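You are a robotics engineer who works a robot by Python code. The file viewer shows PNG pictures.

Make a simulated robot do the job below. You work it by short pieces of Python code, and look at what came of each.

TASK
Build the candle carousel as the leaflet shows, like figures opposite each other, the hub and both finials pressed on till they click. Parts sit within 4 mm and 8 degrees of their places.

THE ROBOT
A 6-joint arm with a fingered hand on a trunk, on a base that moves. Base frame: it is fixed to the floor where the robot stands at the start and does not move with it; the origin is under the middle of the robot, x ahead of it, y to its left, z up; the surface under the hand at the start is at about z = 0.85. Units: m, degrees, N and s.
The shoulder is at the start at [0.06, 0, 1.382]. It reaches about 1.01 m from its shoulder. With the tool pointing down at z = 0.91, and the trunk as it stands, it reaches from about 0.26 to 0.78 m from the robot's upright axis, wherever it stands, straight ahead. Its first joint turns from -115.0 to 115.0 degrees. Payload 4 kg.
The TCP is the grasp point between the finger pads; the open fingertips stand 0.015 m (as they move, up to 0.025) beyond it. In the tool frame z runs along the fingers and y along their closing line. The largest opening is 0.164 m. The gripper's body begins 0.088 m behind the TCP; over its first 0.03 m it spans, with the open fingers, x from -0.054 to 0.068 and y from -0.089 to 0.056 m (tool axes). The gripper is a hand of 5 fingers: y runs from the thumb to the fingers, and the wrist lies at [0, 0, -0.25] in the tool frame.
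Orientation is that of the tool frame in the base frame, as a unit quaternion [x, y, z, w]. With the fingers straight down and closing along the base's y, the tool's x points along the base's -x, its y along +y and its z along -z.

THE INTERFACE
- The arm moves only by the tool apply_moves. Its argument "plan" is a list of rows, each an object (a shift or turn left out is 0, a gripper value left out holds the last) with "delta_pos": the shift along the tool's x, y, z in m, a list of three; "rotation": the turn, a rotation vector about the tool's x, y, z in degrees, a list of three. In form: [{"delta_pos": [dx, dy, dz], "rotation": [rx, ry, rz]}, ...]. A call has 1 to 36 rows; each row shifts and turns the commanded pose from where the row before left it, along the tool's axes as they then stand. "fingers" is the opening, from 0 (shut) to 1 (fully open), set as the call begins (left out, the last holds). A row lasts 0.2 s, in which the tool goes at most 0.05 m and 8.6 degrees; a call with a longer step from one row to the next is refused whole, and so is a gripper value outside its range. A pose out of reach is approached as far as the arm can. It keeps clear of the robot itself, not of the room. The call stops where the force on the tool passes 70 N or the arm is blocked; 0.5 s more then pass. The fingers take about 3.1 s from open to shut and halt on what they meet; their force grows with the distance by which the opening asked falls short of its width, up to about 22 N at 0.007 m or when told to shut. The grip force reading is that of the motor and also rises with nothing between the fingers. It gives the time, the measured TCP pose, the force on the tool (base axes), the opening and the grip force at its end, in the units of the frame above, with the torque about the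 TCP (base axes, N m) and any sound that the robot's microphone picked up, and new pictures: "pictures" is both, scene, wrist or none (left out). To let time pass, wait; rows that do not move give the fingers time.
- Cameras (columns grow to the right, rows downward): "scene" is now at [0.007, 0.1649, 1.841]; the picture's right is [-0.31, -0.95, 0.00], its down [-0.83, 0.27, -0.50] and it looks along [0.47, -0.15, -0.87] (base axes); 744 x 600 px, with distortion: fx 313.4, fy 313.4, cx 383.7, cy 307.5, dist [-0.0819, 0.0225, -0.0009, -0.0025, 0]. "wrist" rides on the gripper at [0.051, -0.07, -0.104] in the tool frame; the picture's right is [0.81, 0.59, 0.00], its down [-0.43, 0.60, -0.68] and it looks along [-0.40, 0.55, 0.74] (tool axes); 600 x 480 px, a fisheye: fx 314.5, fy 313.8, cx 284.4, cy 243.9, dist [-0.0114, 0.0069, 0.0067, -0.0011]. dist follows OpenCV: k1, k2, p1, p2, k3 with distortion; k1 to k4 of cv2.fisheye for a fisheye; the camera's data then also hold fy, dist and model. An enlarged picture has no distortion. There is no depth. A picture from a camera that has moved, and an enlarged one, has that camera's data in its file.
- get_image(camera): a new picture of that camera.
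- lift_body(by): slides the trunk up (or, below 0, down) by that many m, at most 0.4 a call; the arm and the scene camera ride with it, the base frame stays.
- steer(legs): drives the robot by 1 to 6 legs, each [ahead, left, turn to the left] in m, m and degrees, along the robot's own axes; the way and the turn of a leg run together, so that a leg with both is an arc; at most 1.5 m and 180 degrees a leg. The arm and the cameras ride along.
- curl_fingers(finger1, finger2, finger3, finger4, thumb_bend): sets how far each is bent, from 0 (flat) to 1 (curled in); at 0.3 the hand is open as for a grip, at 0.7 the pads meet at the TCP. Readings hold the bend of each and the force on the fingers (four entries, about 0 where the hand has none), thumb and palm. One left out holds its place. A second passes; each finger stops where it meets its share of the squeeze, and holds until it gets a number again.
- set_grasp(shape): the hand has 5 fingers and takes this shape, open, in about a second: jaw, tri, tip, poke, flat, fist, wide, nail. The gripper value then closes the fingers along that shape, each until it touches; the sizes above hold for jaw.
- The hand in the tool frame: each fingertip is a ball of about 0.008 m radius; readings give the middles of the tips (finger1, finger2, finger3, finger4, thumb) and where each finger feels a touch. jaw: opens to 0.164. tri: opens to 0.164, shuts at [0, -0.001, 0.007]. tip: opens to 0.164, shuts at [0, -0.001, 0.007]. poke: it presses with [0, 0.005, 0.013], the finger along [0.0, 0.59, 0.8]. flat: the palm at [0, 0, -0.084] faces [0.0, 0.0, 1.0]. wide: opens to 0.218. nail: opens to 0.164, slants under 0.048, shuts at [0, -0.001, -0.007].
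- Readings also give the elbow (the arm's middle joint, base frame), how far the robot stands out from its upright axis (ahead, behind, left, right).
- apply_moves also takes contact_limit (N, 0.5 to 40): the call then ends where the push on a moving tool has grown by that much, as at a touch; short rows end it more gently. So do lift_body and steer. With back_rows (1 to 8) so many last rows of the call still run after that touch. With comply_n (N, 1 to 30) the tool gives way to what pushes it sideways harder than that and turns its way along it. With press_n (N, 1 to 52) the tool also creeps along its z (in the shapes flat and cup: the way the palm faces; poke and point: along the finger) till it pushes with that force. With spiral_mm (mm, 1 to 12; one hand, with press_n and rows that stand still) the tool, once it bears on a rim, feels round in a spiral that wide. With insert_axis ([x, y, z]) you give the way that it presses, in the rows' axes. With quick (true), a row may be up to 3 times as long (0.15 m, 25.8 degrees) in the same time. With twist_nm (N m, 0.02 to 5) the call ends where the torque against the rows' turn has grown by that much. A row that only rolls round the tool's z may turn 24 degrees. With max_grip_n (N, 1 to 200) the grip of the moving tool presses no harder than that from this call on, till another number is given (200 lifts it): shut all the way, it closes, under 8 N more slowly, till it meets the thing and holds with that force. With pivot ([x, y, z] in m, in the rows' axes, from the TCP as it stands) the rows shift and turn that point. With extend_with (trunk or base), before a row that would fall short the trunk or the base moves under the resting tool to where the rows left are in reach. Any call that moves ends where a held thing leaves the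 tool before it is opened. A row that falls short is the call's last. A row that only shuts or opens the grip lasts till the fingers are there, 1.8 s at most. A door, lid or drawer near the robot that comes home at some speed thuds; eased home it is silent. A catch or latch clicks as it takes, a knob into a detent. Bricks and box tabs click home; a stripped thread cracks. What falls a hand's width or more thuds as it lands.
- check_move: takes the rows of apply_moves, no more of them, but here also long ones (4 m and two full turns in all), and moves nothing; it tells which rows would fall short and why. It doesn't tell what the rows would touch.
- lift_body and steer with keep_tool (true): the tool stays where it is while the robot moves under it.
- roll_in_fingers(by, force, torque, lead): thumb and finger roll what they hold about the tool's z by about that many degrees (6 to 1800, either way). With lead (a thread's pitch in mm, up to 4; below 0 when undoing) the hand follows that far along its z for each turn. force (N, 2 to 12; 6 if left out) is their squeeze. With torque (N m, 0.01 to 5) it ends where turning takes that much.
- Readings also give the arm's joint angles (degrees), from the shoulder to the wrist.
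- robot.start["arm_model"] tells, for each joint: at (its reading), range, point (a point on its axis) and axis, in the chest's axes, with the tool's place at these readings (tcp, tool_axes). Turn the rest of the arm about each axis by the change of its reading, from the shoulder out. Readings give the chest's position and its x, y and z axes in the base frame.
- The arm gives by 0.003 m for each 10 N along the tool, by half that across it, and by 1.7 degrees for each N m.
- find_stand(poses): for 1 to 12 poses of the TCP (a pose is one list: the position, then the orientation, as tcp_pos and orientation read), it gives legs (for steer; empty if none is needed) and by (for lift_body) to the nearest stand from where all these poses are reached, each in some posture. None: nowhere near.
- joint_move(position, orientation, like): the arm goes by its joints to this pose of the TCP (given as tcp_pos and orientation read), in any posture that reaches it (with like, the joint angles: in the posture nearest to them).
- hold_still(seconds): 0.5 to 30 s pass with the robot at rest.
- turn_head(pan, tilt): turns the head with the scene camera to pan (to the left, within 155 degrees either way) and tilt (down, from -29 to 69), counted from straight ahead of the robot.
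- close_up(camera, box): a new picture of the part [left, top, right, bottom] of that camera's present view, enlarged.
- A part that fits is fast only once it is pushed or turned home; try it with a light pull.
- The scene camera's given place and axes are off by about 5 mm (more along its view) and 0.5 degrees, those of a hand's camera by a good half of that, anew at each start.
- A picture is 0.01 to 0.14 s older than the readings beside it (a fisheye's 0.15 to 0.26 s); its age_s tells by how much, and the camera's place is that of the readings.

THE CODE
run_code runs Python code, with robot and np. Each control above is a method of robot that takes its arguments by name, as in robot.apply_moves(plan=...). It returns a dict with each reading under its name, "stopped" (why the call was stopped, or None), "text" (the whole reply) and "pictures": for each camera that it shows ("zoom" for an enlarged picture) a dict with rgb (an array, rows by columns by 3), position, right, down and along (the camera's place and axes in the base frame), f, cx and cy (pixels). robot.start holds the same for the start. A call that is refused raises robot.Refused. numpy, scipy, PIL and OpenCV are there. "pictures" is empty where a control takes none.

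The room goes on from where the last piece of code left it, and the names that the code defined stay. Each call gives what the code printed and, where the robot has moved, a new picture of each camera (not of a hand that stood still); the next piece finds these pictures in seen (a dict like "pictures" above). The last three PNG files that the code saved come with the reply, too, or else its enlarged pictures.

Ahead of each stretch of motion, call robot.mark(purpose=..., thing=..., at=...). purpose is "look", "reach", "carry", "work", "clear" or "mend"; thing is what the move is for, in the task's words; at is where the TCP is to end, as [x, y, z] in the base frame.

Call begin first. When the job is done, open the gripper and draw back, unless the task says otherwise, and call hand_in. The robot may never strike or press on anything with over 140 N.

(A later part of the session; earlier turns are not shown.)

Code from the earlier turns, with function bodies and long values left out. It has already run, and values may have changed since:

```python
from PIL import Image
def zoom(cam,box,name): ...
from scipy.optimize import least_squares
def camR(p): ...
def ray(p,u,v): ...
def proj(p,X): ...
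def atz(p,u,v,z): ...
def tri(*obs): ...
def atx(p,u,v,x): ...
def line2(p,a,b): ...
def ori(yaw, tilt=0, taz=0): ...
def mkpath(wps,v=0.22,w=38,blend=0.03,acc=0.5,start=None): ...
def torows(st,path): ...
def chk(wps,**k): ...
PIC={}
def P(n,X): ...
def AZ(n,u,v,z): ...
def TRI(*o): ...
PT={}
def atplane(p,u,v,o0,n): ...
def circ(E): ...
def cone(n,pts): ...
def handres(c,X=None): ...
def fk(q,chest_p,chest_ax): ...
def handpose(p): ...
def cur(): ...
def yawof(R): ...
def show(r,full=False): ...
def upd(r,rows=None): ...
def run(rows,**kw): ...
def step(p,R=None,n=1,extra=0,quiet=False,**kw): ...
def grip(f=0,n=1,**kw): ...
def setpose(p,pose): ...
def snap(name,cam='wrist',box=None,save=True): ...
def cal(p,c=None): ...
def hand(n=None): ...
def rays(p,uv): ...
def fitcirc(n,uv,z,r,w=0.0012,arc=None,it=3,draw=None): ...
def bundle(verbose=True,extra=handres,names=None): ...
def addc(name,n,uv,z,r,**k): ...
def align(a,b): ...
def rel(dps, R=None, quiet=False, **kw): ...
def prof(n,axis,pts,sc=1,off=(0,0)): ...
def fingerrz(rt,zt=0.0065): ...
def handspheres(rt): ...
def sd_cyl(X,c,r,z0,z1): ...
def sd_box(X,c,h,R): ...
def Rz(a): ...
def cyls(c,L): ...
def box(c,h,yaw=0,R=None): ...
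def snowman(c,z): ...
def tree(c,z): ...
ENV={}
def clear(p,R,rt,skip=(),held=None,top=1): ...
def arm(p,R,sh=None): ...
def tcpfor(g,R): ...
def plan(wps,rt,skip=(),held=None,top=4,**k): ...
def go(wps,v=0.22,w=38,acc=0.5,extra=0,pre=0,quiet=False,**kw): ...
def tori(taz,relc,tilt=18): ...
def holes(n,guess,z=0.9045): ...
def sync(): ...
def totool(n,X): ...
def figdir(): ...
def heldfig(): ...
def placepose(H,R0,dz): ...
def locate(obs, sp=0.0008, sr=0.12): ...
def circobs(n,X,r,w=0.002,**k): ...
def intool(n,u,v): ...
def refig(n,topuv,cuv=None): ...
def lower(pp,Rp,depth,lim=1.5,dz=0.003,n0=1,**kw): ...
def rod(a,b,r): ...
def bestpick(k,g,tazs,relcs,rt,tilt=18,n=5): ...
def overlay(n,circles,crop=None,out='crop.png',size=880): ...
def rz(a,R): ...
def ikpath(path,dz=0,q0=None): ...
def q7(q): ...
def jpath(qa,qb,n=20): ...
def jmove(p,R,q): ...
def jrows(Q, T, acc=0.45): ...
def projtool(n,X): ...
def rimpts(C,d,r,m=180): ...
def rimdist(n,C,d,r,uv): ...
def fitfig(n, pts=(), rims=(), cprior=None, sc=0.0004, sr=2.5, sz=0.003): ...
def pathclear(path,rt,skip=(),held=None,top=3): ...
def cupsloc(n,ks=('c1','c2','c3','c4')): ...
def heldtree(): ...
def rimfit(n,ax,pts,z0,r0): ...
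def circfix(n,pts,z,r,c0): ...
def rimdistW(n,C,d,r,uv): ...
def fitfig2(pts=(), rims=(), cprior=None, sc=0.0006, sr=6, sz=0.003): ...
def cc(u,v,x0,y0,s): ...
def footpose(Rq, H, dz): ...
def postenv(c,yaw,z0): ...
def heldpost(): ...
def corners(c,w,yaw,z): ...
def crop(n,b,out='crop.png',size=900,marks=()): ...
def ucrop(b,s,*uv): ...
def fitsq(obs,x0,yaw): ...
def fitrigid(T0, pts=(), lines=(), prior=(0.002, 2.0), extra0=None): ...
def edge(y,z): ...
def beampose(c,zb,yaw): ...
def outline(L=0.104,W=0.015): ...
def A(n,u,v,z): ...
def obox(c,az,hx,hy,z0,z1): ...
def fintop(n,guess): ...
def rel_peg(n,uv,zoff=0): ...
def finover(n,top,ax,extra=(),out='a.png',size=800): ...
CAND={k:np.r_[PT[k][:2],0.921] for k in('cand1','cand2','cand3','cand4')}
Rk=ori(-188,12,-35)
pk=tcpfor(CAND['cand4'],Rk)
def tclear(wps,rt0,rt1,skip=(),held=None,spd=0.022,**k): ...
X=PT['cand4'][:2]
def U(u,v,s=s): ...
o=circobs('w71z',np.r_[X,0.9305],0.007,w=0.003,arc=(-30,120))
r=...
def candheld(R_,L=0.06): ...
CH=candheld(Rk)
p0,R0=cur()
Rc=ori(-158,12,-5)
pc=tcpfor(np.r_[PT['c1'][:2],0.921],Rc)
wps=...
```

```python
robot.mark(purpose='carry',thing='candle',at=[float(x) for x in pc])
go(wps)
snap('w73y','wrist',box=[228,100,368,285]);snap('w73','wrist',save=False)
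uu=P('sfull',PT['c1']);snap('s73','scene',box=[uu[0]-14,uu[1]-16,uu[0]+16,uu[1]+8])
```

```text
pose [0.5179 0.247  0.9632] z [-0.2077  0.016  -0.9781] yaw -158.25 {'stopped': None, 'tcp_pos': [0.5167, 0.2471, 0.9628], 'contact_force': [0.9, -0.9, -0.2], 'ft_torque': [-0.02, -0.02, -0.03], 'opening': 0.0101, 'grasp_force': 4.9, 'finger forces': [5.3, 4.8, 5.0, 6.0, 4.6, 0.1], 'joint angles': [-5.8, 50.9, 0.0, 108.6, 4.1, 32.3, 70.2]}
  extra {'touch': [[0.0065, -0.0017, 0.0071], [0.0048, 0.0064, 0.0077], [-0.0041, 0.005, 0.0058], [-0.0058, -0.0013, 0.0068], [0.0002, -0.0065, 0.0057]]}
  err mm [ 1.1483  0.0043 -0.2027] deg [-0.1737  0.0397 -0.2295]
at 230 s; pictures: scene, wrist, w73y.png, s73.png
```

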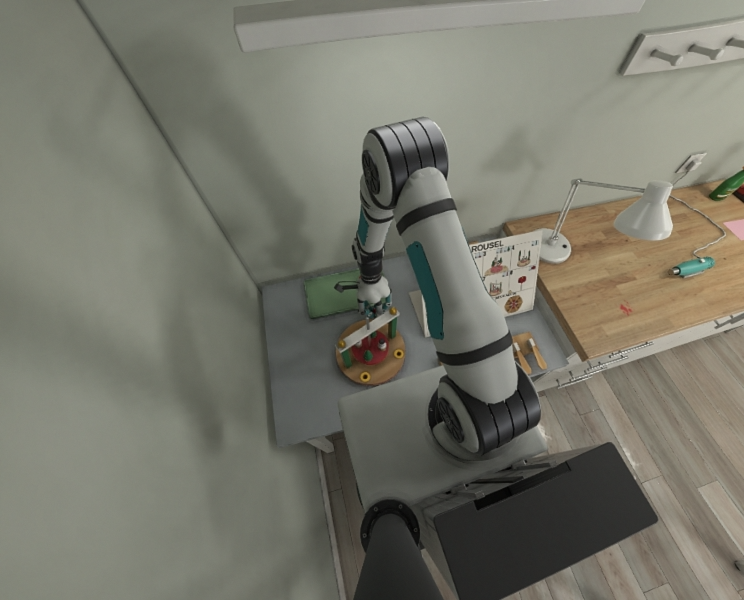

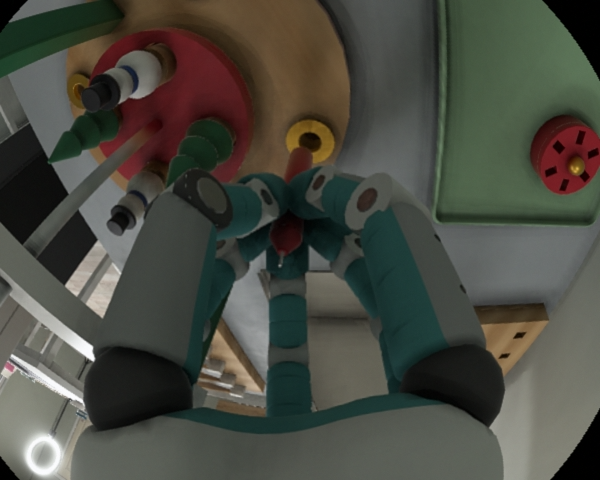

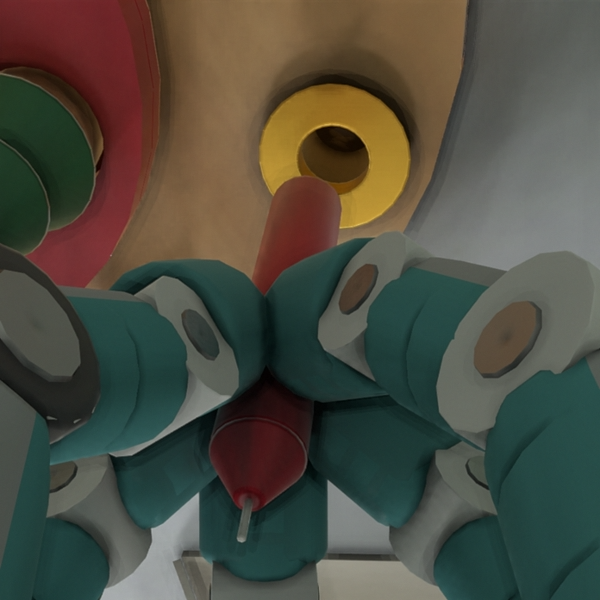

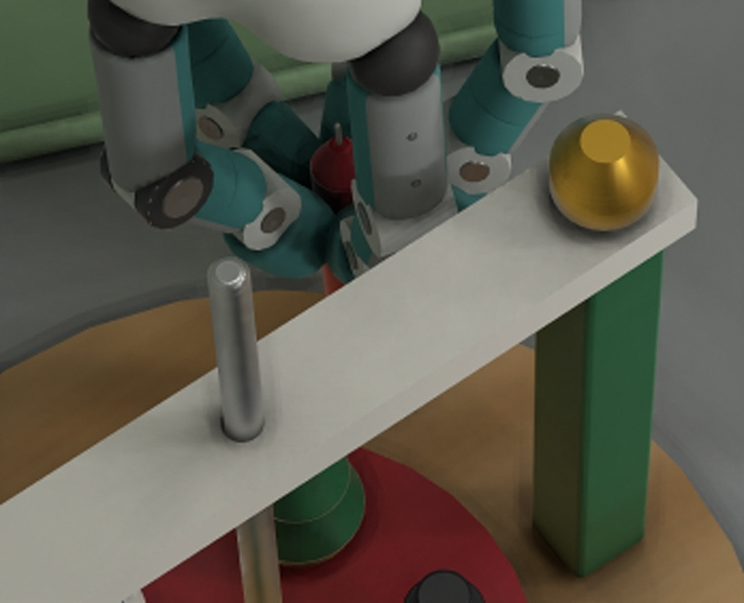

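```python
snap('w73t','wrist',box=[258,210,318,275],save=False);snap('w73b','wrist',box=[275,115,345,185],save=False)
snap('w73h','wrist',box=[525,110,600,200],save=False)
obs=[circobs('w73b',PT['c1'],0.0074,w=0.002)]
print(P('w73',PT['hubball']),PT['hubball'])
Image.fromarray(np.hstack([PIC['w73t']['rgb'],PIC['w73b']['rgb']])).save('a.png')
uu=P('sfull',cur()[0]);snap('s73t','scene',box=[uu[0]-8,uu[1]-6,uu[0]+8,uu[1]+7])
Image.fromarray(PIC['w73h']['rgb']).save('b.png')
```

```text
w73b [292.9 256. ] [0.5151 0.2472 0.8762] 7.62 0.81
[574.8419 165.8216] [0.7076 0.224  0.8789]
at 230 s; pictures: a.png, s73t.png, b.png
```

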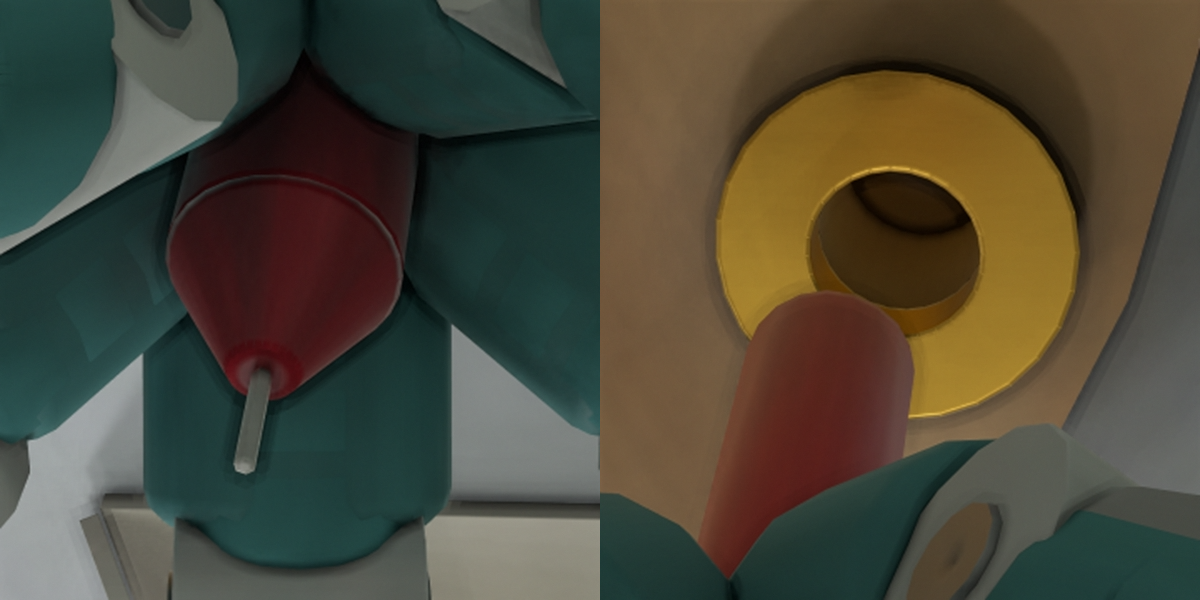

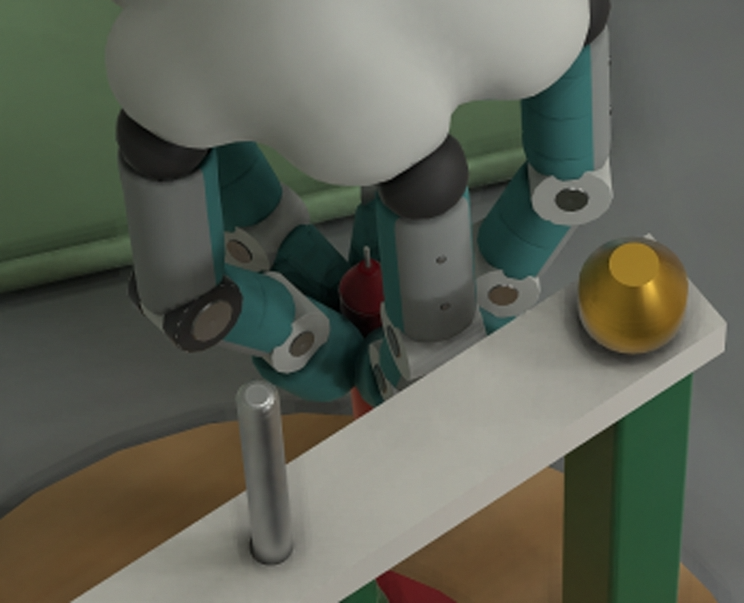

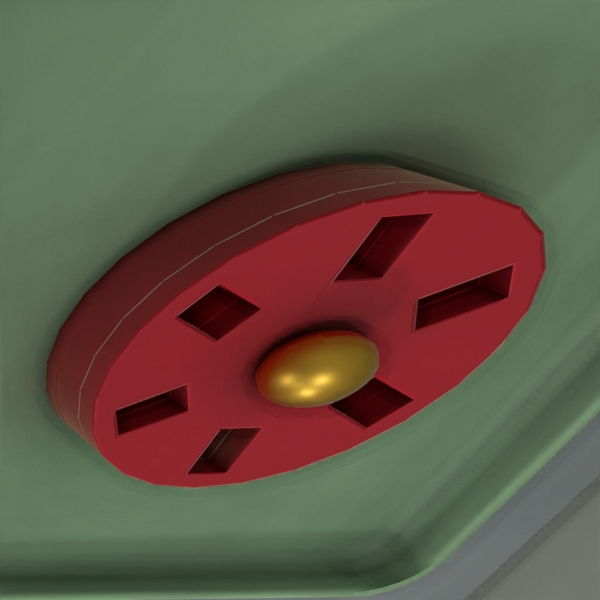

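```python
locate(obs+[('w73h',PT['hubball'],318,368)],sr=0.05)
def fitcandle(n0,pts,G0=(0.0003,0.0005,0.0065),L0=0.067,sL=0.005,r0=0.007,sr_=0.00015,verbose=True):
    # pts: list of (pic, kind, u, v); kinds: tip, sh, sil, bot. params in the base frame
    hp,hR=hand(n0);G=hp+hR.apply(G0)
    rays=[(k,)+tuple(ray(cal(n),u,v))+(PIC[n]['cam'],) for n,k,u,v in pts]
    def model(x):
        d=np.r_[x[3:5],-1.0];d/=np.linalg.norm(d);return x[:3],d,x[5],x[6]
    def f(x):
        S_,d,L,r_=model(x);out=[]
        for k,o,e,cam in rays:
            w_=0.0001 if cam=='wrist' else 0.0005
            if k=='tip':
                w=S_-0.0162*d-o;out+=list((w-e*(w@e))/w_)
            elif k=='sil':
                nn=np.cross(e,d);nn/=np.linalg.norm(nn);out.append((abs((S_-o)@nn)-r_)/w_)
            else:
                C=S_+(d*L if k=='bot' else 0);t=((C-o)@d)/(e@d);out.append((np.linalg.norm(o+e*t-C)-r_+(0.0002 if k=='sh' else 0))/w_/1.5)
        w=G-S_;a=w@d;out+=list((w-a*d)/0.0004)+[(a-0.0098)/0.001,(L-L0)/sL,(r_-r0)/sr_]
        return np.array(out)
    s=least_squares(f,np.r_[G+[0,0,0.0095],0,0,L0,r0],x_scale=[.001,.001,.001,.01,.01,.001,.0001],loss='soft_l1',f_scale=2)
    S_,d,L,r_=model(s.x);B=S_+L*d;cov=np.linalg.inv(s.jac.T@s.jac)
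    if verbose:print('shoulder',S_,'tilt deg',np.degrees(d[:2]).round(2),'L',round(L,4),'r',round(r_,5),'bottom',B,'\n res',np.round(s.fun,1),'\n sd',np.round(np.sqrt(np.diag(cov))*[1e3,1e3,1e3,57,57,1e3,1e3],2))
    return hR.inv().apply(B-hp),hR.inv().apply(d)
pts=[('w73t','tip',245,466)]+[('w73t','sh',u,v) for u,v in[(178,222),(215,187),(270,176),(330,185),(380,218),(401,260)]]+[('w73t','sil',u,v) for u,v in[(187,160),(170,240),(418,140),(404,260)]]
pts+=[('w73b','bot',u,v) for u,v in[(156,325),(178,303),(217,291),(255,295),(290,316),(310,343)]]+[('w73b','sil',u,v) for u,v in[(148,347),(103,530),(313,375),(305,455)]]
pts+=[('s73t','tip',366,249),('s73t','sil',353,400)]
Bt,dt_=fitcandle('w73t',pts);print(Bt*1000,dt_)
fitcandle('w73t',pts[:-2])
```

```text
locate ('wrist', 123) [-0.07 -0.72 -1.14] [-0.   -0.   -0.03] res mm [0.14 0.16]
shoulder [0.5173 0.246  0.9664] tilt deg [-3.97 -0.04] L 0.0729 r 0.00698 bottom [0.5122 0.246  0.8937] 
 res [ 0.3  0.6 -0.8  0.2  0.3 -0.4  0.7  1.1  1.1  1.3 -0.6 -2.  -0.4  0.8  0.8 -0.3 -0.4 -0.4  0.6 -0.2 -1.2 -1.   1.5 -0.8  0.5 -0.5 -1.8  0.8  0.1 -0.1  1.
  1.2 -0.1] 
 sd [0.13 0.25 0.32 0.23 0.54 1.51 0.05]
[ 7.6202  4.5908 67.9419] [0.1233 0.0673 0.9901]
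shoulder [0.5172 0.246  0.9661] tilt deg [-3.53  1.  ] L 0.07 r 0.00693 bottom [0.5129 0.2472 0.8963] 
 res [ 0.2  0.4 -0.5  0.3  0.  -0.7  0.5  1.   1.2  1.6 -0.2 -1.6  0.2  0.5  0.7 -0.2 -0.3 -0.4  0.4 -0.7 -1.4 -1.6  1.   0.7 -0.3 -0.   0.8  0.6 -0.4] 
 sd [0.18 0.36 0.48 0.33 0.78 1.91 0.05]
at 230 s; pictures: none, as the robot has not moved
```

```python
def candpose(Bt,dt_,cup,zb):
    p0,R0=cur();Rn=align(R0.apply(dt_),[0,0,-1])*R0
    return np.r_[PT[cup][:2],zb]-Rn.apply(Bt),Rn
sync()
Bt2,dt2=fitcandle('w73t',pts,L0=0.071,sL=0.002)
pp,Rp=candpose(Bt2,dt2,'c1',0.881);print(pp,Rp.apply([0,0,1]),[clear(pp-[0,0,z],Rp,0.0135,top=2) for z in(0,0.022)])
r=lower(pp,Rp,0.026,lim=1.8,dz=0.003,n0=4)
snap('w74y','wrist',box=[228,100,368,285])
```

```text
shoulder [0.5173 0.246  0.9664] tilt deg [-3.92  0.08] L 0.0725 r 0.00698 bottom [0.5123 0.2461 0.894 ] 
 res [ 0.3  0.6 -0.8  0.2  0.2 -0.5  0.6  1.1  1.1  1.3 -0.6 -2.  -0.3  0.8  0.8 -0.3 -0.4 -0.4  0.6 -0.3 -1.3 -1.   1.4 -0.9  0.4 -0.6 -2.   0.8  0.1 -0.1  1.
  0.8 -0.2] 
 sd [0.13 0.25 0.31 0.2  0.46 1.28 0.05]
[0.5161 0.2474 0.9492] [-0.1403  0.0147 -0.99  ] [[(8.8, 'beam', 3), (12.8, 'finB', 5)], [(9.6, 'beam', 5), (12.8, 'finB', 5)]]
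pose [0.5175 0.2466 0.9263] z [-0.1413  0.0102 -0.9899] yaw -158.25 {'stopped': "stopped in row 13: the force on the tool changed by as much as was asked; the commanded pose now lies on the row's line, as far along as the tool got", 'tcp_pos': [0.5171, 0.2461, 0.9269], 'contact_force': [-0.5, -0.8, -0.4], 'ft_torque': [0.01, 0.01, -0.01], 'opening': 0.0103, 'grasp_force': 5.0, 'finger forces': [5.1, 5.0, 4.8, 6.3, 4.8, 0.0], 'joint angles': [-6.4, 54.8, 0.0, 109.3, 3.8, 23.8, 70.9]}
  extra {'touch': [[0.0074, -0.0023, 0.0072], [0.0032, 0.006, 0.0065], [-0.0049, 0.0052, 0.0071], [-0.0066, -0.0024, 0.0066], [-0.0007, -0.0071, 0.0047]], 'stopped in row 13': "the force on the tool changed by as much as was asked; the commanded pose now lies on the row's line, as far along as the tool got"}
  sank mm [  1.3424  -0.8396 -22.8632]
at 234 s; pictures: scene, wrist, w74y.png
```

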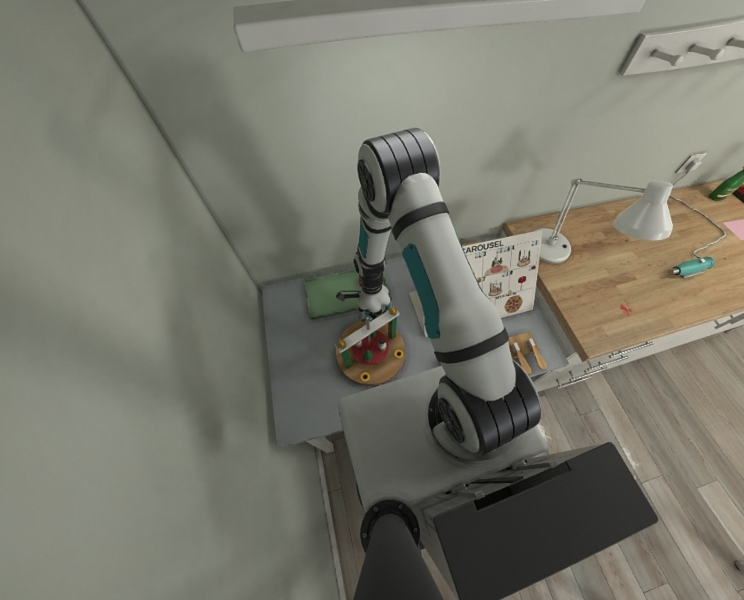

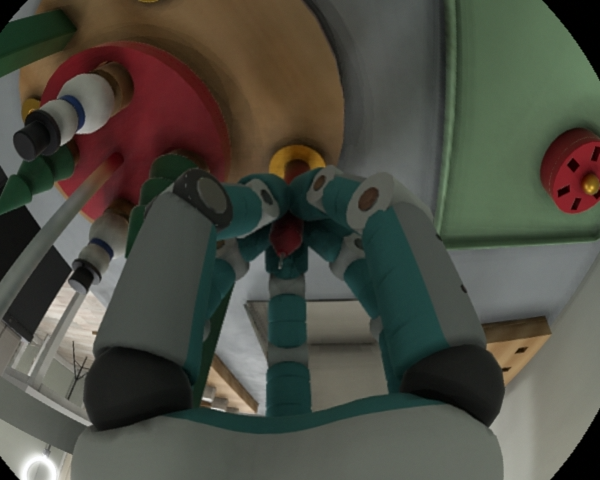

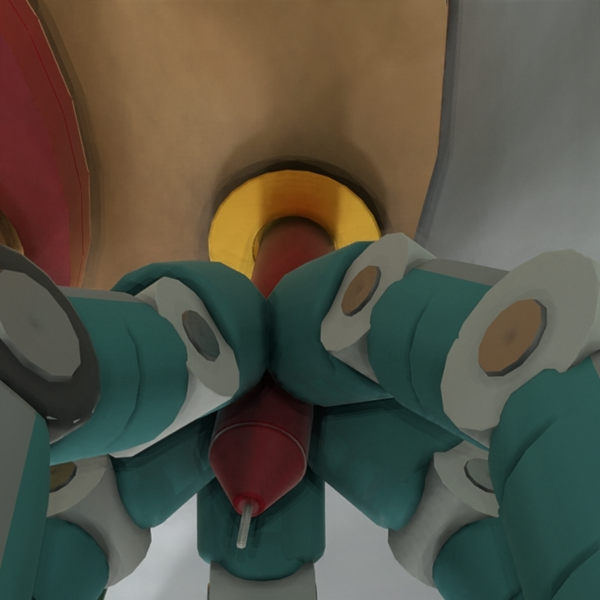

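```python
robot.mark(purpose='clear',thing='candle',at=[0.53,0.247,0.99])
r=grip(0.16,max_grip_n=200)
def candenv(c):return cyls(c,[(0.007,0.858,0.931),(0.004,0.93,0.938),(0.001,0.93,0.947)])
ENV['candle_c1']=candenv(PT['c1'])
p0,R0=cur()
Rk=ori(-188,12,-19);pk=tcpfor(CAND['cand3'],Rk)
wps=[(p0+[0.004,0,0.035],R0,0.09),(p0+[0.03,0,0.07],R0,0.15),(np.r_[0.60,0.24,1.01],ori(-165,10,-8)),(np.r_[0.675,0.17,1.02],ori(-175,12,-15)),(np.r_[0.675,0.0,1.02],Rk),(pk+[0.004,0,0.07],Rk,0.18),(pk+[0,0,0.04],Rk,0.08)]
plan(wps,0.0215,top=7);print(clear(pk,Rk,0.0215,skip=('cand3',),top=3))
```

```text
pose [0.5174 0.2465 0.9263] z [-0.1413  0.0101 -0.9899] yaw -158.25 {'stopped': None, 'tcp_pos': [0.5169, 0.246, 0.9268], 'contact_force': [0.7, -0.8, -0.3], 'ft_torque': [0.0, -0.02, -0.02], 'opening': 0.0256, 'grasp_force': 0.0, 'finger forces': [0.0, 0.0, 0.0, 0.0, 0.0, 0.0], 'joint angles': [-6.4, 54.8, 0.0, 109.3, 3.8, 23.8, 70.9]}
  extra {'mean force': [0.07, 0.31, 0.63]}
  tips [[0.02, -0.0062, 0.0057], [0.0126, 0.0167, 0.006], [-0.012, 0.0172, 0.0069], [-0.0202, -0.0058, 0.0063], [-0.0002, -0.0209, 0.0073]]
clearance [(3.3, 'candle_c1', 3, 1), (10.3, 'beam', 3, 2), (10.9, 'figB', 3, 0), (11.8, 'cand3', 0, 19), (12.3, 'post1', 3, 0), (12.7, 'leafback', 3, 19), (13.6, 'finB', 5, 0)]
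19 rows; every row is in reach
[(10.0, 'cand2', 1), (12.7, 'leafback', 3), (30.1, 'stand', 0)]
at 235 s; pictures: scene, wrist
```

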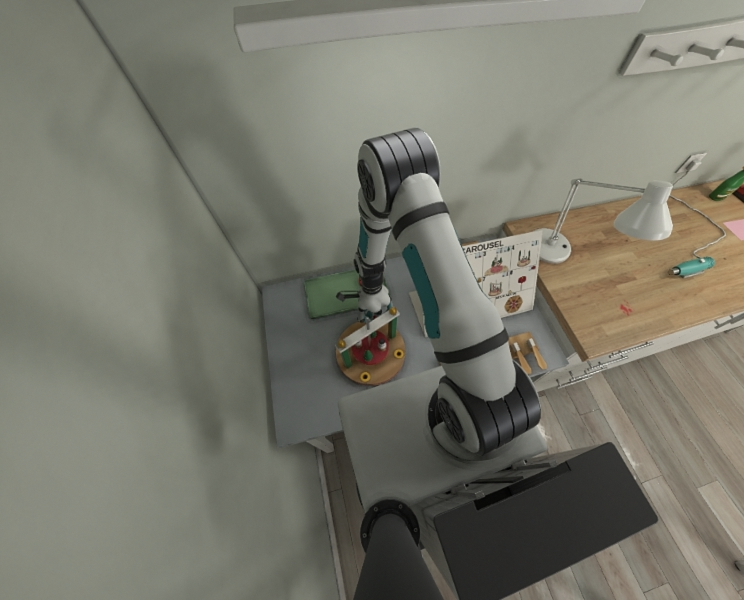

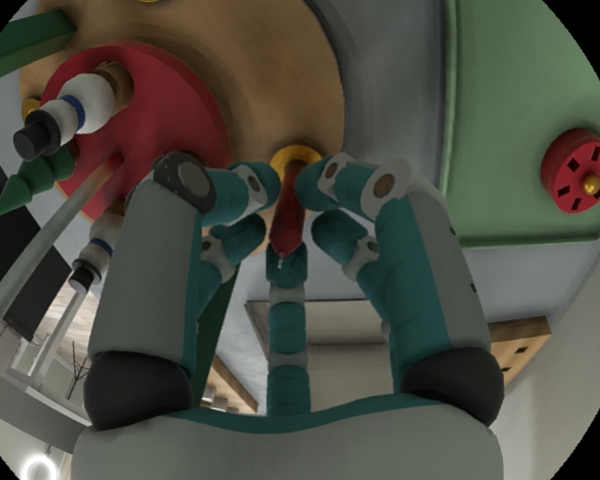

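```python
robot.mark(purpose='reach',thing='candle',at=[float(x) for x in pk])
go(wps)
snap('w75z','wrist',box=[228,115,348,235],save=False)
def candover(n,cd,out='a.png',size=700):
    X=PT[cd][:2];overlay(n,[(np.r_[X,z],r_,c_) for z,r_,c_ in[(0.8765,0.0078,(0,255,0)),(0.9305,0.007,(0,255,255)),(0.9465,0.0006,(255,255,0))]],out=out,size=size)
candover('w75z','cand3',size=600)
snap('s75','scene',box=[328,302,404,366])
```

```text
pose [ 0.6596 -0.0894  0.9673] z [-0.1954  0.0692 -0.9783] yaw 172.06 {'stopped': None, 'tcp_pos': [0.659, -0.0895, 0.9669], 'contact_force': [0.0, -0.2, 0.7], 'ft_torque': [0.01, -0.01, -0.01], 'opening': 0.0254, 'grasp_force': 0.1, 'finger forces': [0.1, 0.0, 0.0, 0.0, 0.0, 0.1], 'joint angles': [26.1, 73.2, 0.0, 57.4, -1.4, 61.3, 72.6]}
  err mm [ 0.6869  1.6352 -0.0823] deg [ 0.0988 -0.0752  0.0458]
at 239 s; pictures: scene, wrist, a.png, s75.png
```

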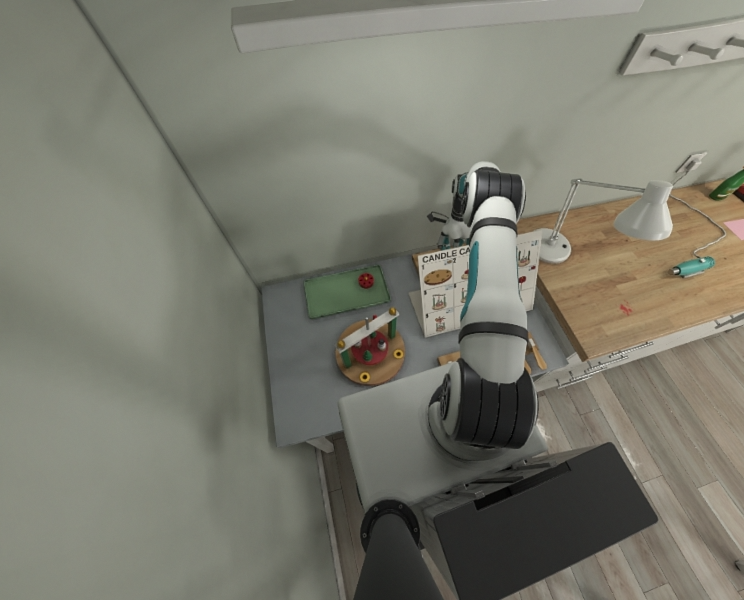

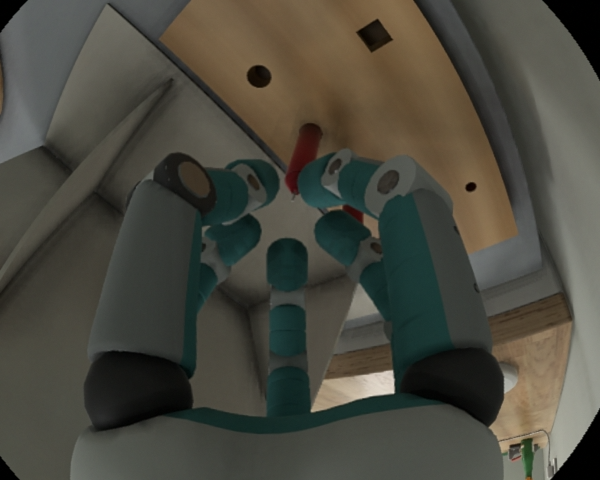

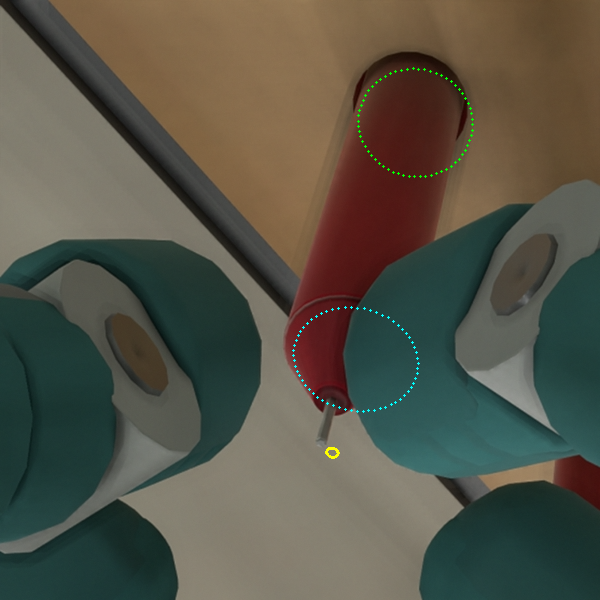

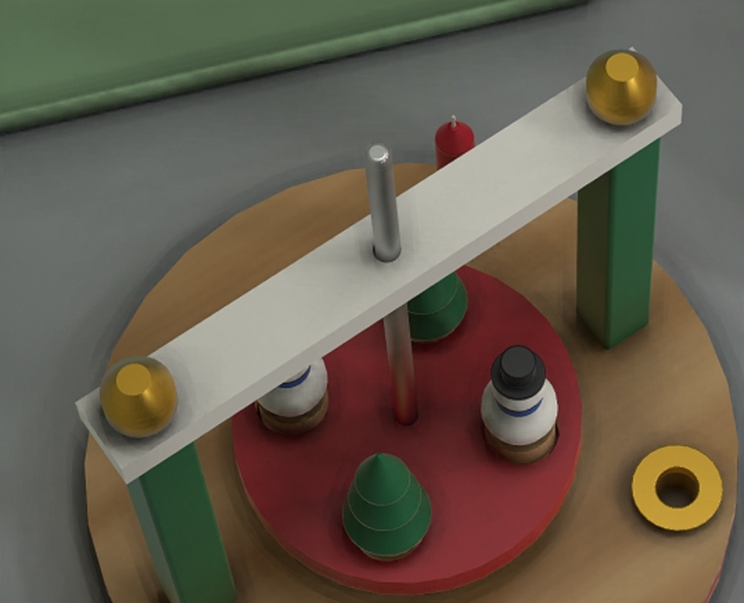

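```python
def pickcandle(n,cd,tipuv,holeuv,prev,nm):
    u,c,rr,q=fitcirc(n,holeuv,0.8765,0.0078,w=0.0012,arc=(-60,140));print(u,c,rr,q)
    obs=[(n,PT[cd],*tipuv),(n,np.r_[PT[cd][:2],0.8765],u[0],u[1])]
    if prev:
        uu=P(n[:-1],np.r_[PT[prev][:2],0.8765]);snap(nm,'wrist',box=[uu[0]-25,uu[1]-25,uu[0]+25,uu[1]+25],save=False)
        obs.append(circobs(nm,np.r_[PT[prev][:2],0.8765],0.0078,w=0.003))
    locate(obs,sr=0.05)
snap('w75','wrist',save=False)
pickcandle('w75z','cand3',(322,443),(410,107),'cand4','w75h')
sync();print(cur()[0])
go([(pk+[0,0,0.022],Rk,0.1),(pk,Rk,0.08)],acc=0.3)
snap('w76z','wrist',box=[228,135,348,275],save=False);candover('w76z','cand3',size=600)
```

```text
[409.3655 107.5437] [ 0.6586 -0.0885  0.8765] 0.007769917697382374 1.0
   w75h [291.8 282.5] [ 0.6611 -0.0383  0.8765] 7.77 1.0
locate ('wrist', 127) [-1.45 -2.4  -1.87] [-0.02  0.03  0.01] res mm [0.54 0.28 0.23]
[ 0.6581 -0.0919  0.9655]
pose [ 0.6592 -0.0903  0.9279] z [-0.1968  0.0696 -0.978 ] yaw 172.04 {'stopped': None, 'tcp_pos': [0.6592, -0.0899, 0.9286], 'contact_force': [-0.3, 0.4, 0.8], 'ft_torque': [0.01, 0.0, -0.02], 'opening': 0.0254, 'grasp_force': 0.1, 'finger forces': [0.0, 0.1, 0.0, 0.0, 0.0, 0.1], 'joint angles': [26.0, 78.5, 0.0, 53.0, -1.4, 60.4, 72.7]}
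  err mm [0.3228 0.762  0.5285] deg [0.1183 0.0131 0.0317]
at 241 s; pictures: scene, wrist, a.png
```

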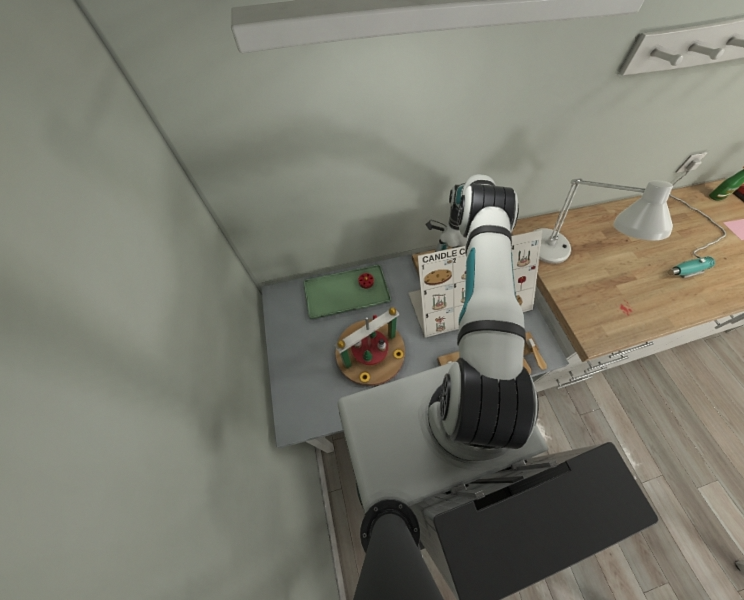

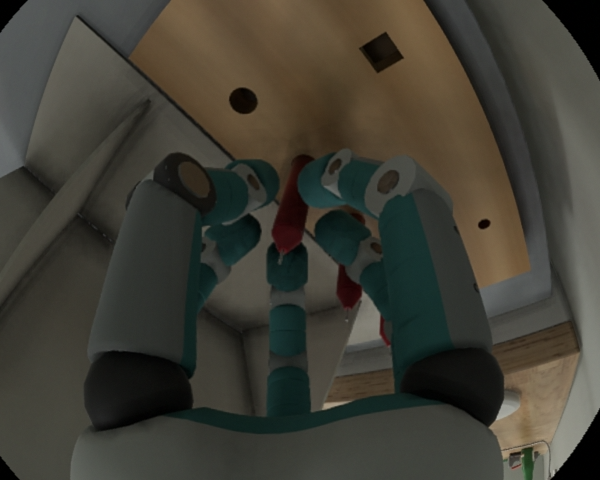

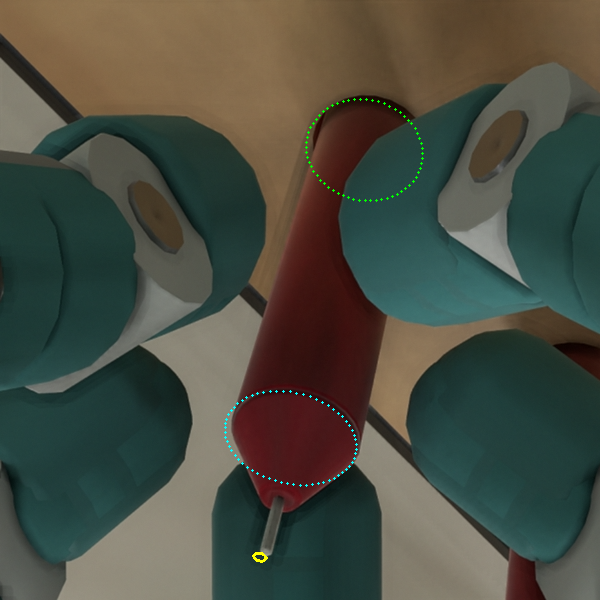

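```python
r=grip(0,max_grip_n=5)
if r['grasp_force']<3.5: r=grip(0)
ENV.pop('cand3',None)
CH=candheld(Rk,0.064)
p0,R0=cur()
Rc=ori(-134,11,35);pc=tcpfor(np.r_[PT['c2'][:2],0.921],Rc)
wps=[(p0+[0,0,0.03],R0,0.07),(p0+[0.008,0.012,0.075],R0,0.14),(np.r_[0.675,0.17,1.02],ori(-165,12,4)),(np.r_[0.56,0.37,1.02],Rc),(pc+[0.014,0.006,0.06],Rc,0.14),(pc+[0,0,0.034],Rc,0.08)]
plan(wps,0.0135,held=CH,top=8)
print(clear(pc,Rc,0.0135,top=4),clear(pc,ori(-134,8,35),0.021,top=4))
```

```text
pose [ 0.6594 -0.0899  0.9281] z [-0.1968  0.0704 -0.9779] yaw 172.09 {'stopped': None, 'tcp_pos': [0.6593, -0.0899, 0.9286], 'contact_force': [-0.2, -1.0, -0.2], 'ft_torque': [0.0, -0.03, -0.01], 'opening': 0.008, 'grasp_force': 4.6, 'finger forces': [5.7, 5.1, 5.2, 5.5, 5.3, 0.1], 'joint angles': [26.0, 78.5, 0.0, 53.1, -1.4, 60.3, 72.7]}
  extra {'mean force': [0.09, -0.03, 0.23], 'touch': [[0.0074, -0.0013, 0.008], [0.0038, 0.0071, 0.0077], [-0.004, 0.0065, 0.0067], [-0.0059, -0.0018, 0.0056], [-0.0005, -0.0061, 0.0056]]}
  tips [[0.0117, -0.0044, 0.0072], [0.0089, 0.0116, 0.0065], [-0.0081, 0.0111, 0.0065], [-0.0127, -0.0035, 0.007], [-0.0005, -0.0115, 0.0068]]
clearance [(-19.2, 'stand', 9, 0), (4.8, 'table', 9, 0), (11.0, 'beam', 3, 23), (13.1, 'cand2', 1, 0), (16.0, 'base', 9, 23), (17.5, 'post2', 3, 23), (19.4, 'leafback', 3, 0), (19.7, 'finA', 3, 23)]
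23 rows; every row is in reach
[(15.7, 'beam', 3), (15.7, 'figA', 3), (17.2, 'finA', 5), (17.5, 'post2', 3)] [(11.1, 'beam', 3), (12.1, 'figA', 3), (12.3, 'finA', 5), (12.8, 'post2', 3)]
at 242 s; pictures: scene, wrist
```

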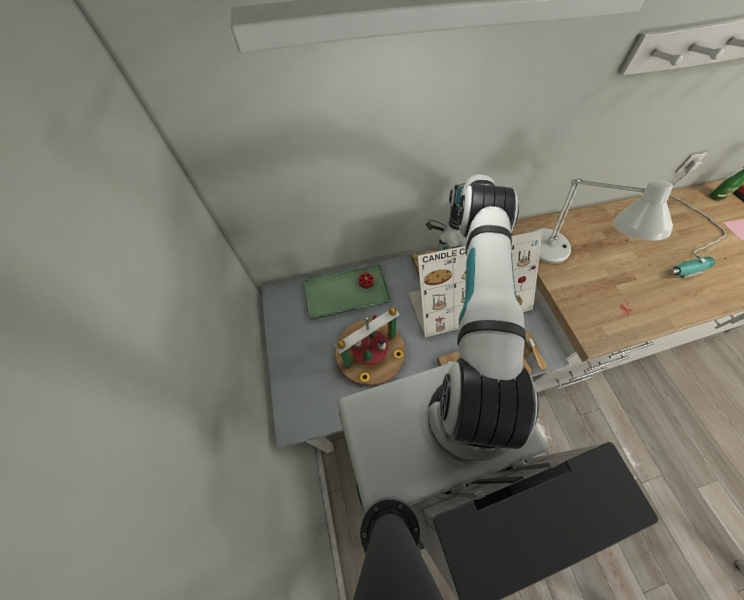

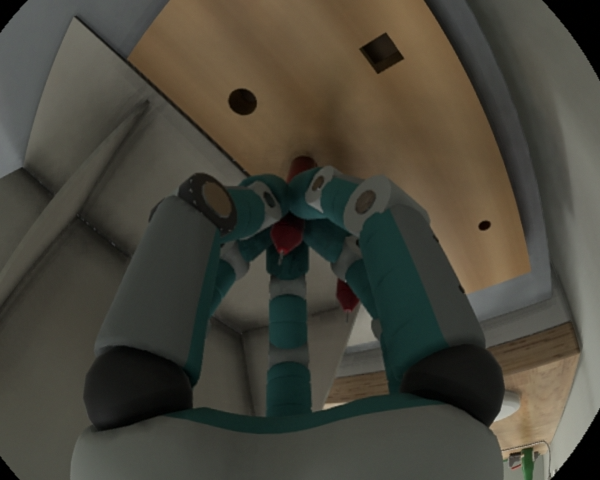

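```python
robot.mark(purpose='carry',thing='candle',at=[float(x) for x in pc])
go(wps)
def candviews(k):
    snap('w%d'%k,'wrist',save=False);snap('w%dt'%k,'wrist',box=[258,210,318,275],save=False);snap('w%db'%k,'wrist',box=[270,115,340,185],save=False)
    Image.fromarray(np.hstack([PIC['w%dt'%k]['rgb'],PIC['w%db'%k]['rgb']])).save('a.png')
    uu=P('sfull',cur()[0]-[0,0,0.02]);snap('s%dt'%k,'scene',box=[uu[0]-9,uu[1]-8,uu[0]+9,uu[1]+9])
candviews(77)
```

```text
pose [0.4745 0.3759 0.9614] z [-0.1581 -0.1119 -0.9811] yaw -134.33 {'stopped': None, 'tcp_pos': [0.4745, 0.3758, 0.9621], 'contact_force': [0.5, 0.2, -1.1], 'ft_torque': [-0.02, -0.01, -0.02], 'opening': 0.0079, 'grasp_force': 4.9, 'finger forces': [4.9, 4.7, 5.1, 5.0, 5.1, 0.0], 'joint angles': [-26.6, 50.3, 0.0, 110.2, -3.4, 30.4, 73.8]}
  extra {'touch': [[0.0074, -0.0019, 0.0077], [0.0037, 0.0079, 0.0066], [-0.0041, 0.0065, 0.0052], [-0.0058, -0.0017, 0.0063], [0.0003, -0.0059, 0.0056]]}
  err mm [-1.6829  1.3623  0.0281] deg [-0.195   0.0712 -0.3229]
at 248 s; pictures: scene, wrist, a.png, s77t.png
```

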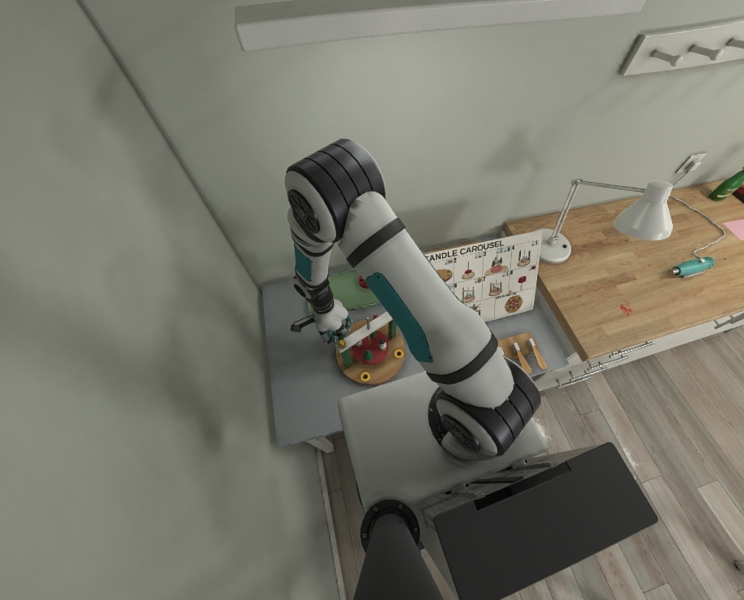

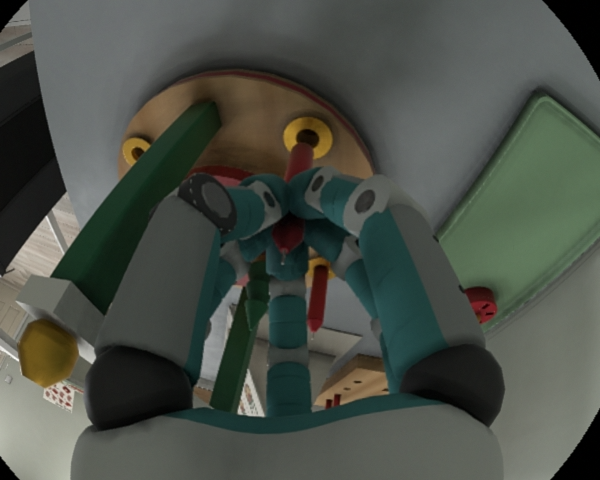

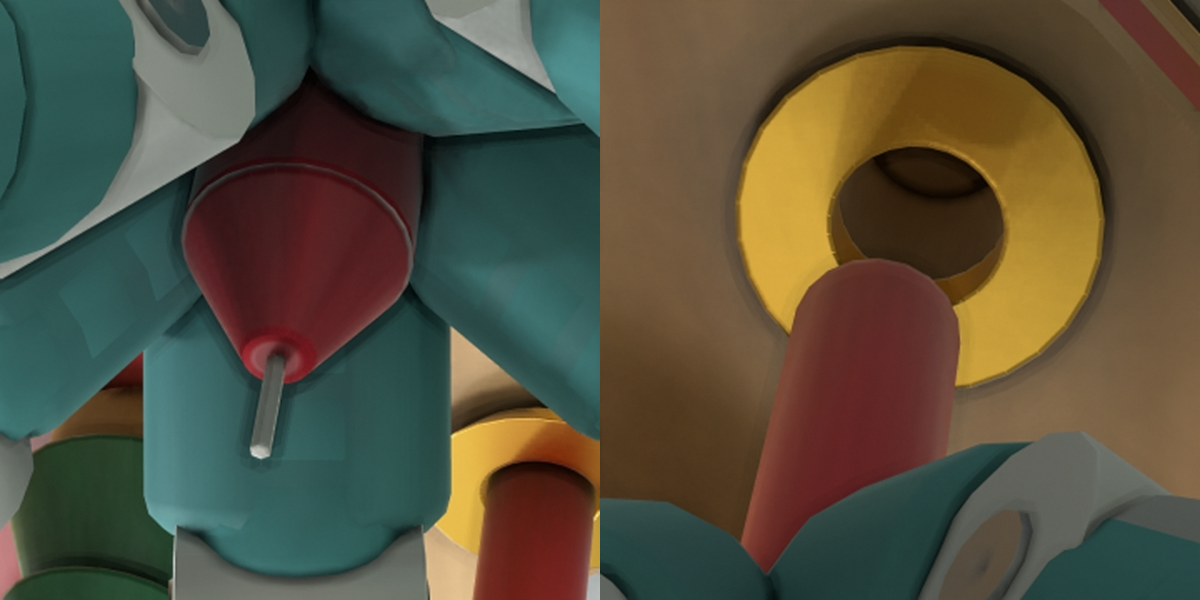

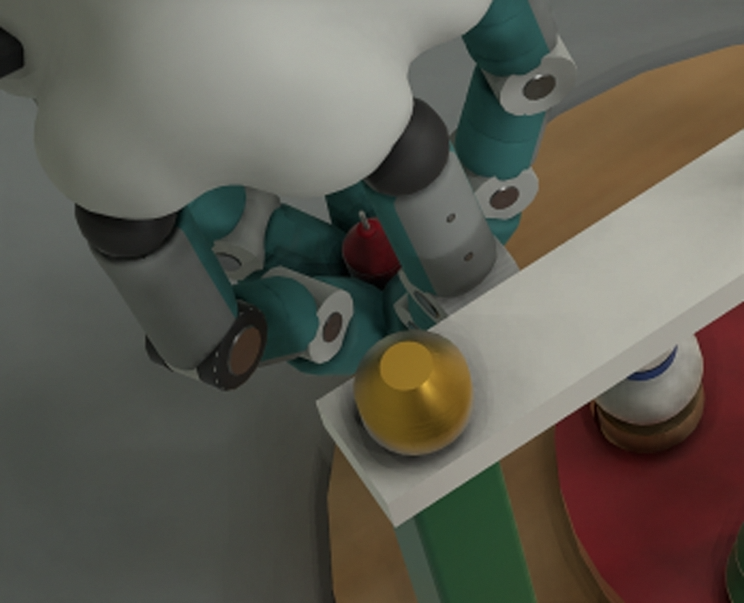

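```python
obs=[circobs('w77b',PT['c2'],0.0075,w=0.0025)]
uu=P('w77',PT['c3']);snap('w77c','wrist',box=[uu[0]-20,uu[1]-20,uu[0]+20,uu[1]+20],save=False)
o3=circobs('w77c',PT['c3'],0.0075,w=0.0025)
locate(obs,sr=0.05)
pts=[('w77t','tip',260,451)]+[('w77t','sh',u,v) for u,v in[(190,210),(225,177),(280,166),(335,173),(385,200),(411,245)]]+[('w77t','sil',u,v) for u,v in[(196,170),(183,235),(423,145),(414,255)]]
pts+=[('w77b','bot',u,v) for u,v in[(207,291),(232,268),(266,258),(304,264),(336,284),(357,310)]]+[('w77b','sil',u,v) for u,v in[(195,320),(143,530),(359,350),(348,455)]]
pts+=[('s77t','tip',361,214)]
Bt2,dt2=fitcandle('w77t',pts,L0=0.0722,sL=0.0007)
```

```text
w77b [315.4 232.6] [0.4734 0.3735 0.8754] 7.76 0.76
   w77c [292.3 299.2] [0.3469 0.3339 0.8765] 7.54 0.72
locate ('wrist', 131) [ 1.65  0.23 -0.12] [ 0.   -0.01  0.01] res mm [0.07]
shoulder [0.4762 0.3751 0.9634] tilt deg [-1.77 -1.79] L 0.072 r 0.00694 bottom [0.474  0.3728 0.8914] 
 res [-0.1 -0.1  0.1  0.7  0.2 -1.1 -0.3  0.9  1.1  0.4 -1.  -2.7  0.7 -0.2  0.4  0.4 -0.5 -0.8  0.7 -0.9  0.9 -0.9  1.3  1.6  1.1  0.8 -0.6  1.3 -0.  -1.2 -0.2
 -0.4] 
 sd [0.04 0.35 0.34 0.06 0.3  0.66 0.05]
at 248 s; pictures: 598_zoom.png
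```

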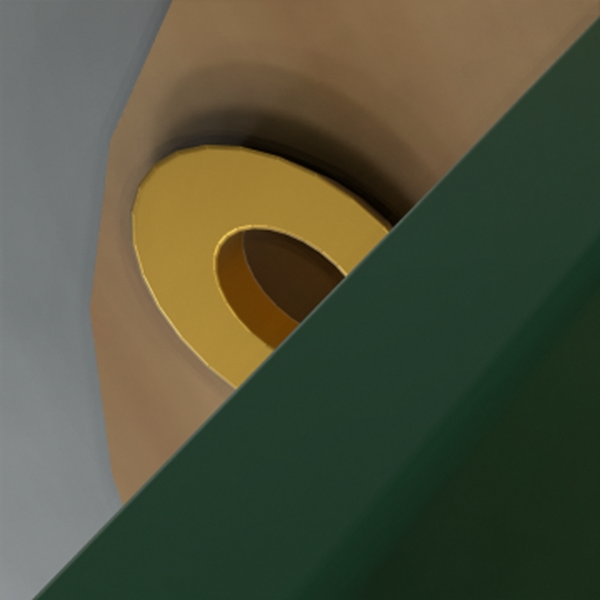

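```python
PT['c2']=np.array([0.4751,0.3736,0.8762])
obs=[('w77b',PT['c2'],obs[0][2],obs[0][3]),o3];locate(obs,sr=0.08)
Bt2,dt2=fitcandle('w77t',pts,L0=0.0722,sL=0.0007)
sync()
pp,Rp=candpose(Bt2,dt2,'c2',0.881);print(pp,Rp.apply([0,0,1]),[clear(pp-[0,0,z],Rp,0.0135,top=2) for z in(0,0.022)])
r=lower(pp,Rp,0.027,lim=1.8,dz=0.003,n0=3)
snap('w78y','wrist',box=[228,100,368,285])
```

```text
locate ('wrist', 131) [ 1.51 -0.21  0.43] [-0.02 -0.    0.07] res mm [0.15 0.17]
shoulder [0.4762 0.3747 0.9641] tilt deg [-1.77 -1.9 ] L 0.0721 r 0.00694 bottom [0.4739 0.3724 0.8921] 
 res [-0.1 -0.1  0.2  0.7  0.1 -1.2 -0.4  0.9  1.1  0.4 -1.  -2.7  0.7 -0.2  0.4  0.4 -0.5 -0.8  0.7 -0.8  0.9 -0.9  1.3  2.1  0.5  1.1 -0.5  0.9 -0.  -1.1 -0.2
 -0.4] 
 sd [0.04 0.31 0.31 0.06 0.29 0.66 0.05]
[0.4751 0.3746 0.9509] [-0.1275 -0.0799 -0.9886] [[(8.9, 'beam', 3), (12.9, 'finA', 5)], [(11.6, 'beam', 3), (12.7, 'finA', 5)]]
pose [0.4753 0.3764 0.9287] z [-0.1278 -0.0794 -0.9886] yaw -134.3 {'stopped': "stopped in row 12: the force on the tool changed by as much as was asked; the commanded pose now lies on the row's line, as far along as the tool got", 'tcp_pos': [0.475, 0.3756, 0.9299], 'contact_force': [0.2, 1.4, 1.5], 'ft_torque': [0.02, 0.0, -0.01], 'opening': 0.008, 'grasp_force': 5.0, 'finger forces': [5.2, 5.3, 5.4, 5.0, 5.6, 0.0], 'joint angles': [-26.0, 54.4, 0.0, 109.7, -2.1, 24.4, 72.1]}
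  extra {'touch': [[0.0077, -0.0017, 0.0083], [0.0041, 0.0075, 0.0071], [-0.0054, 0.0058, 0.0063], [-0.0063, -0.0017, 0.0058], [-0.0001, -0.0058, 0.0066]], 'stopped in row 12': "the force on the tool changed by as much as was asked; the commanded pose now lies on the row's line, as far along as the tool got"}
  sank mm [  0.1107   1.7665 -22.1709]
at 251 s; pictures: scene, wrist, w78y.png
```

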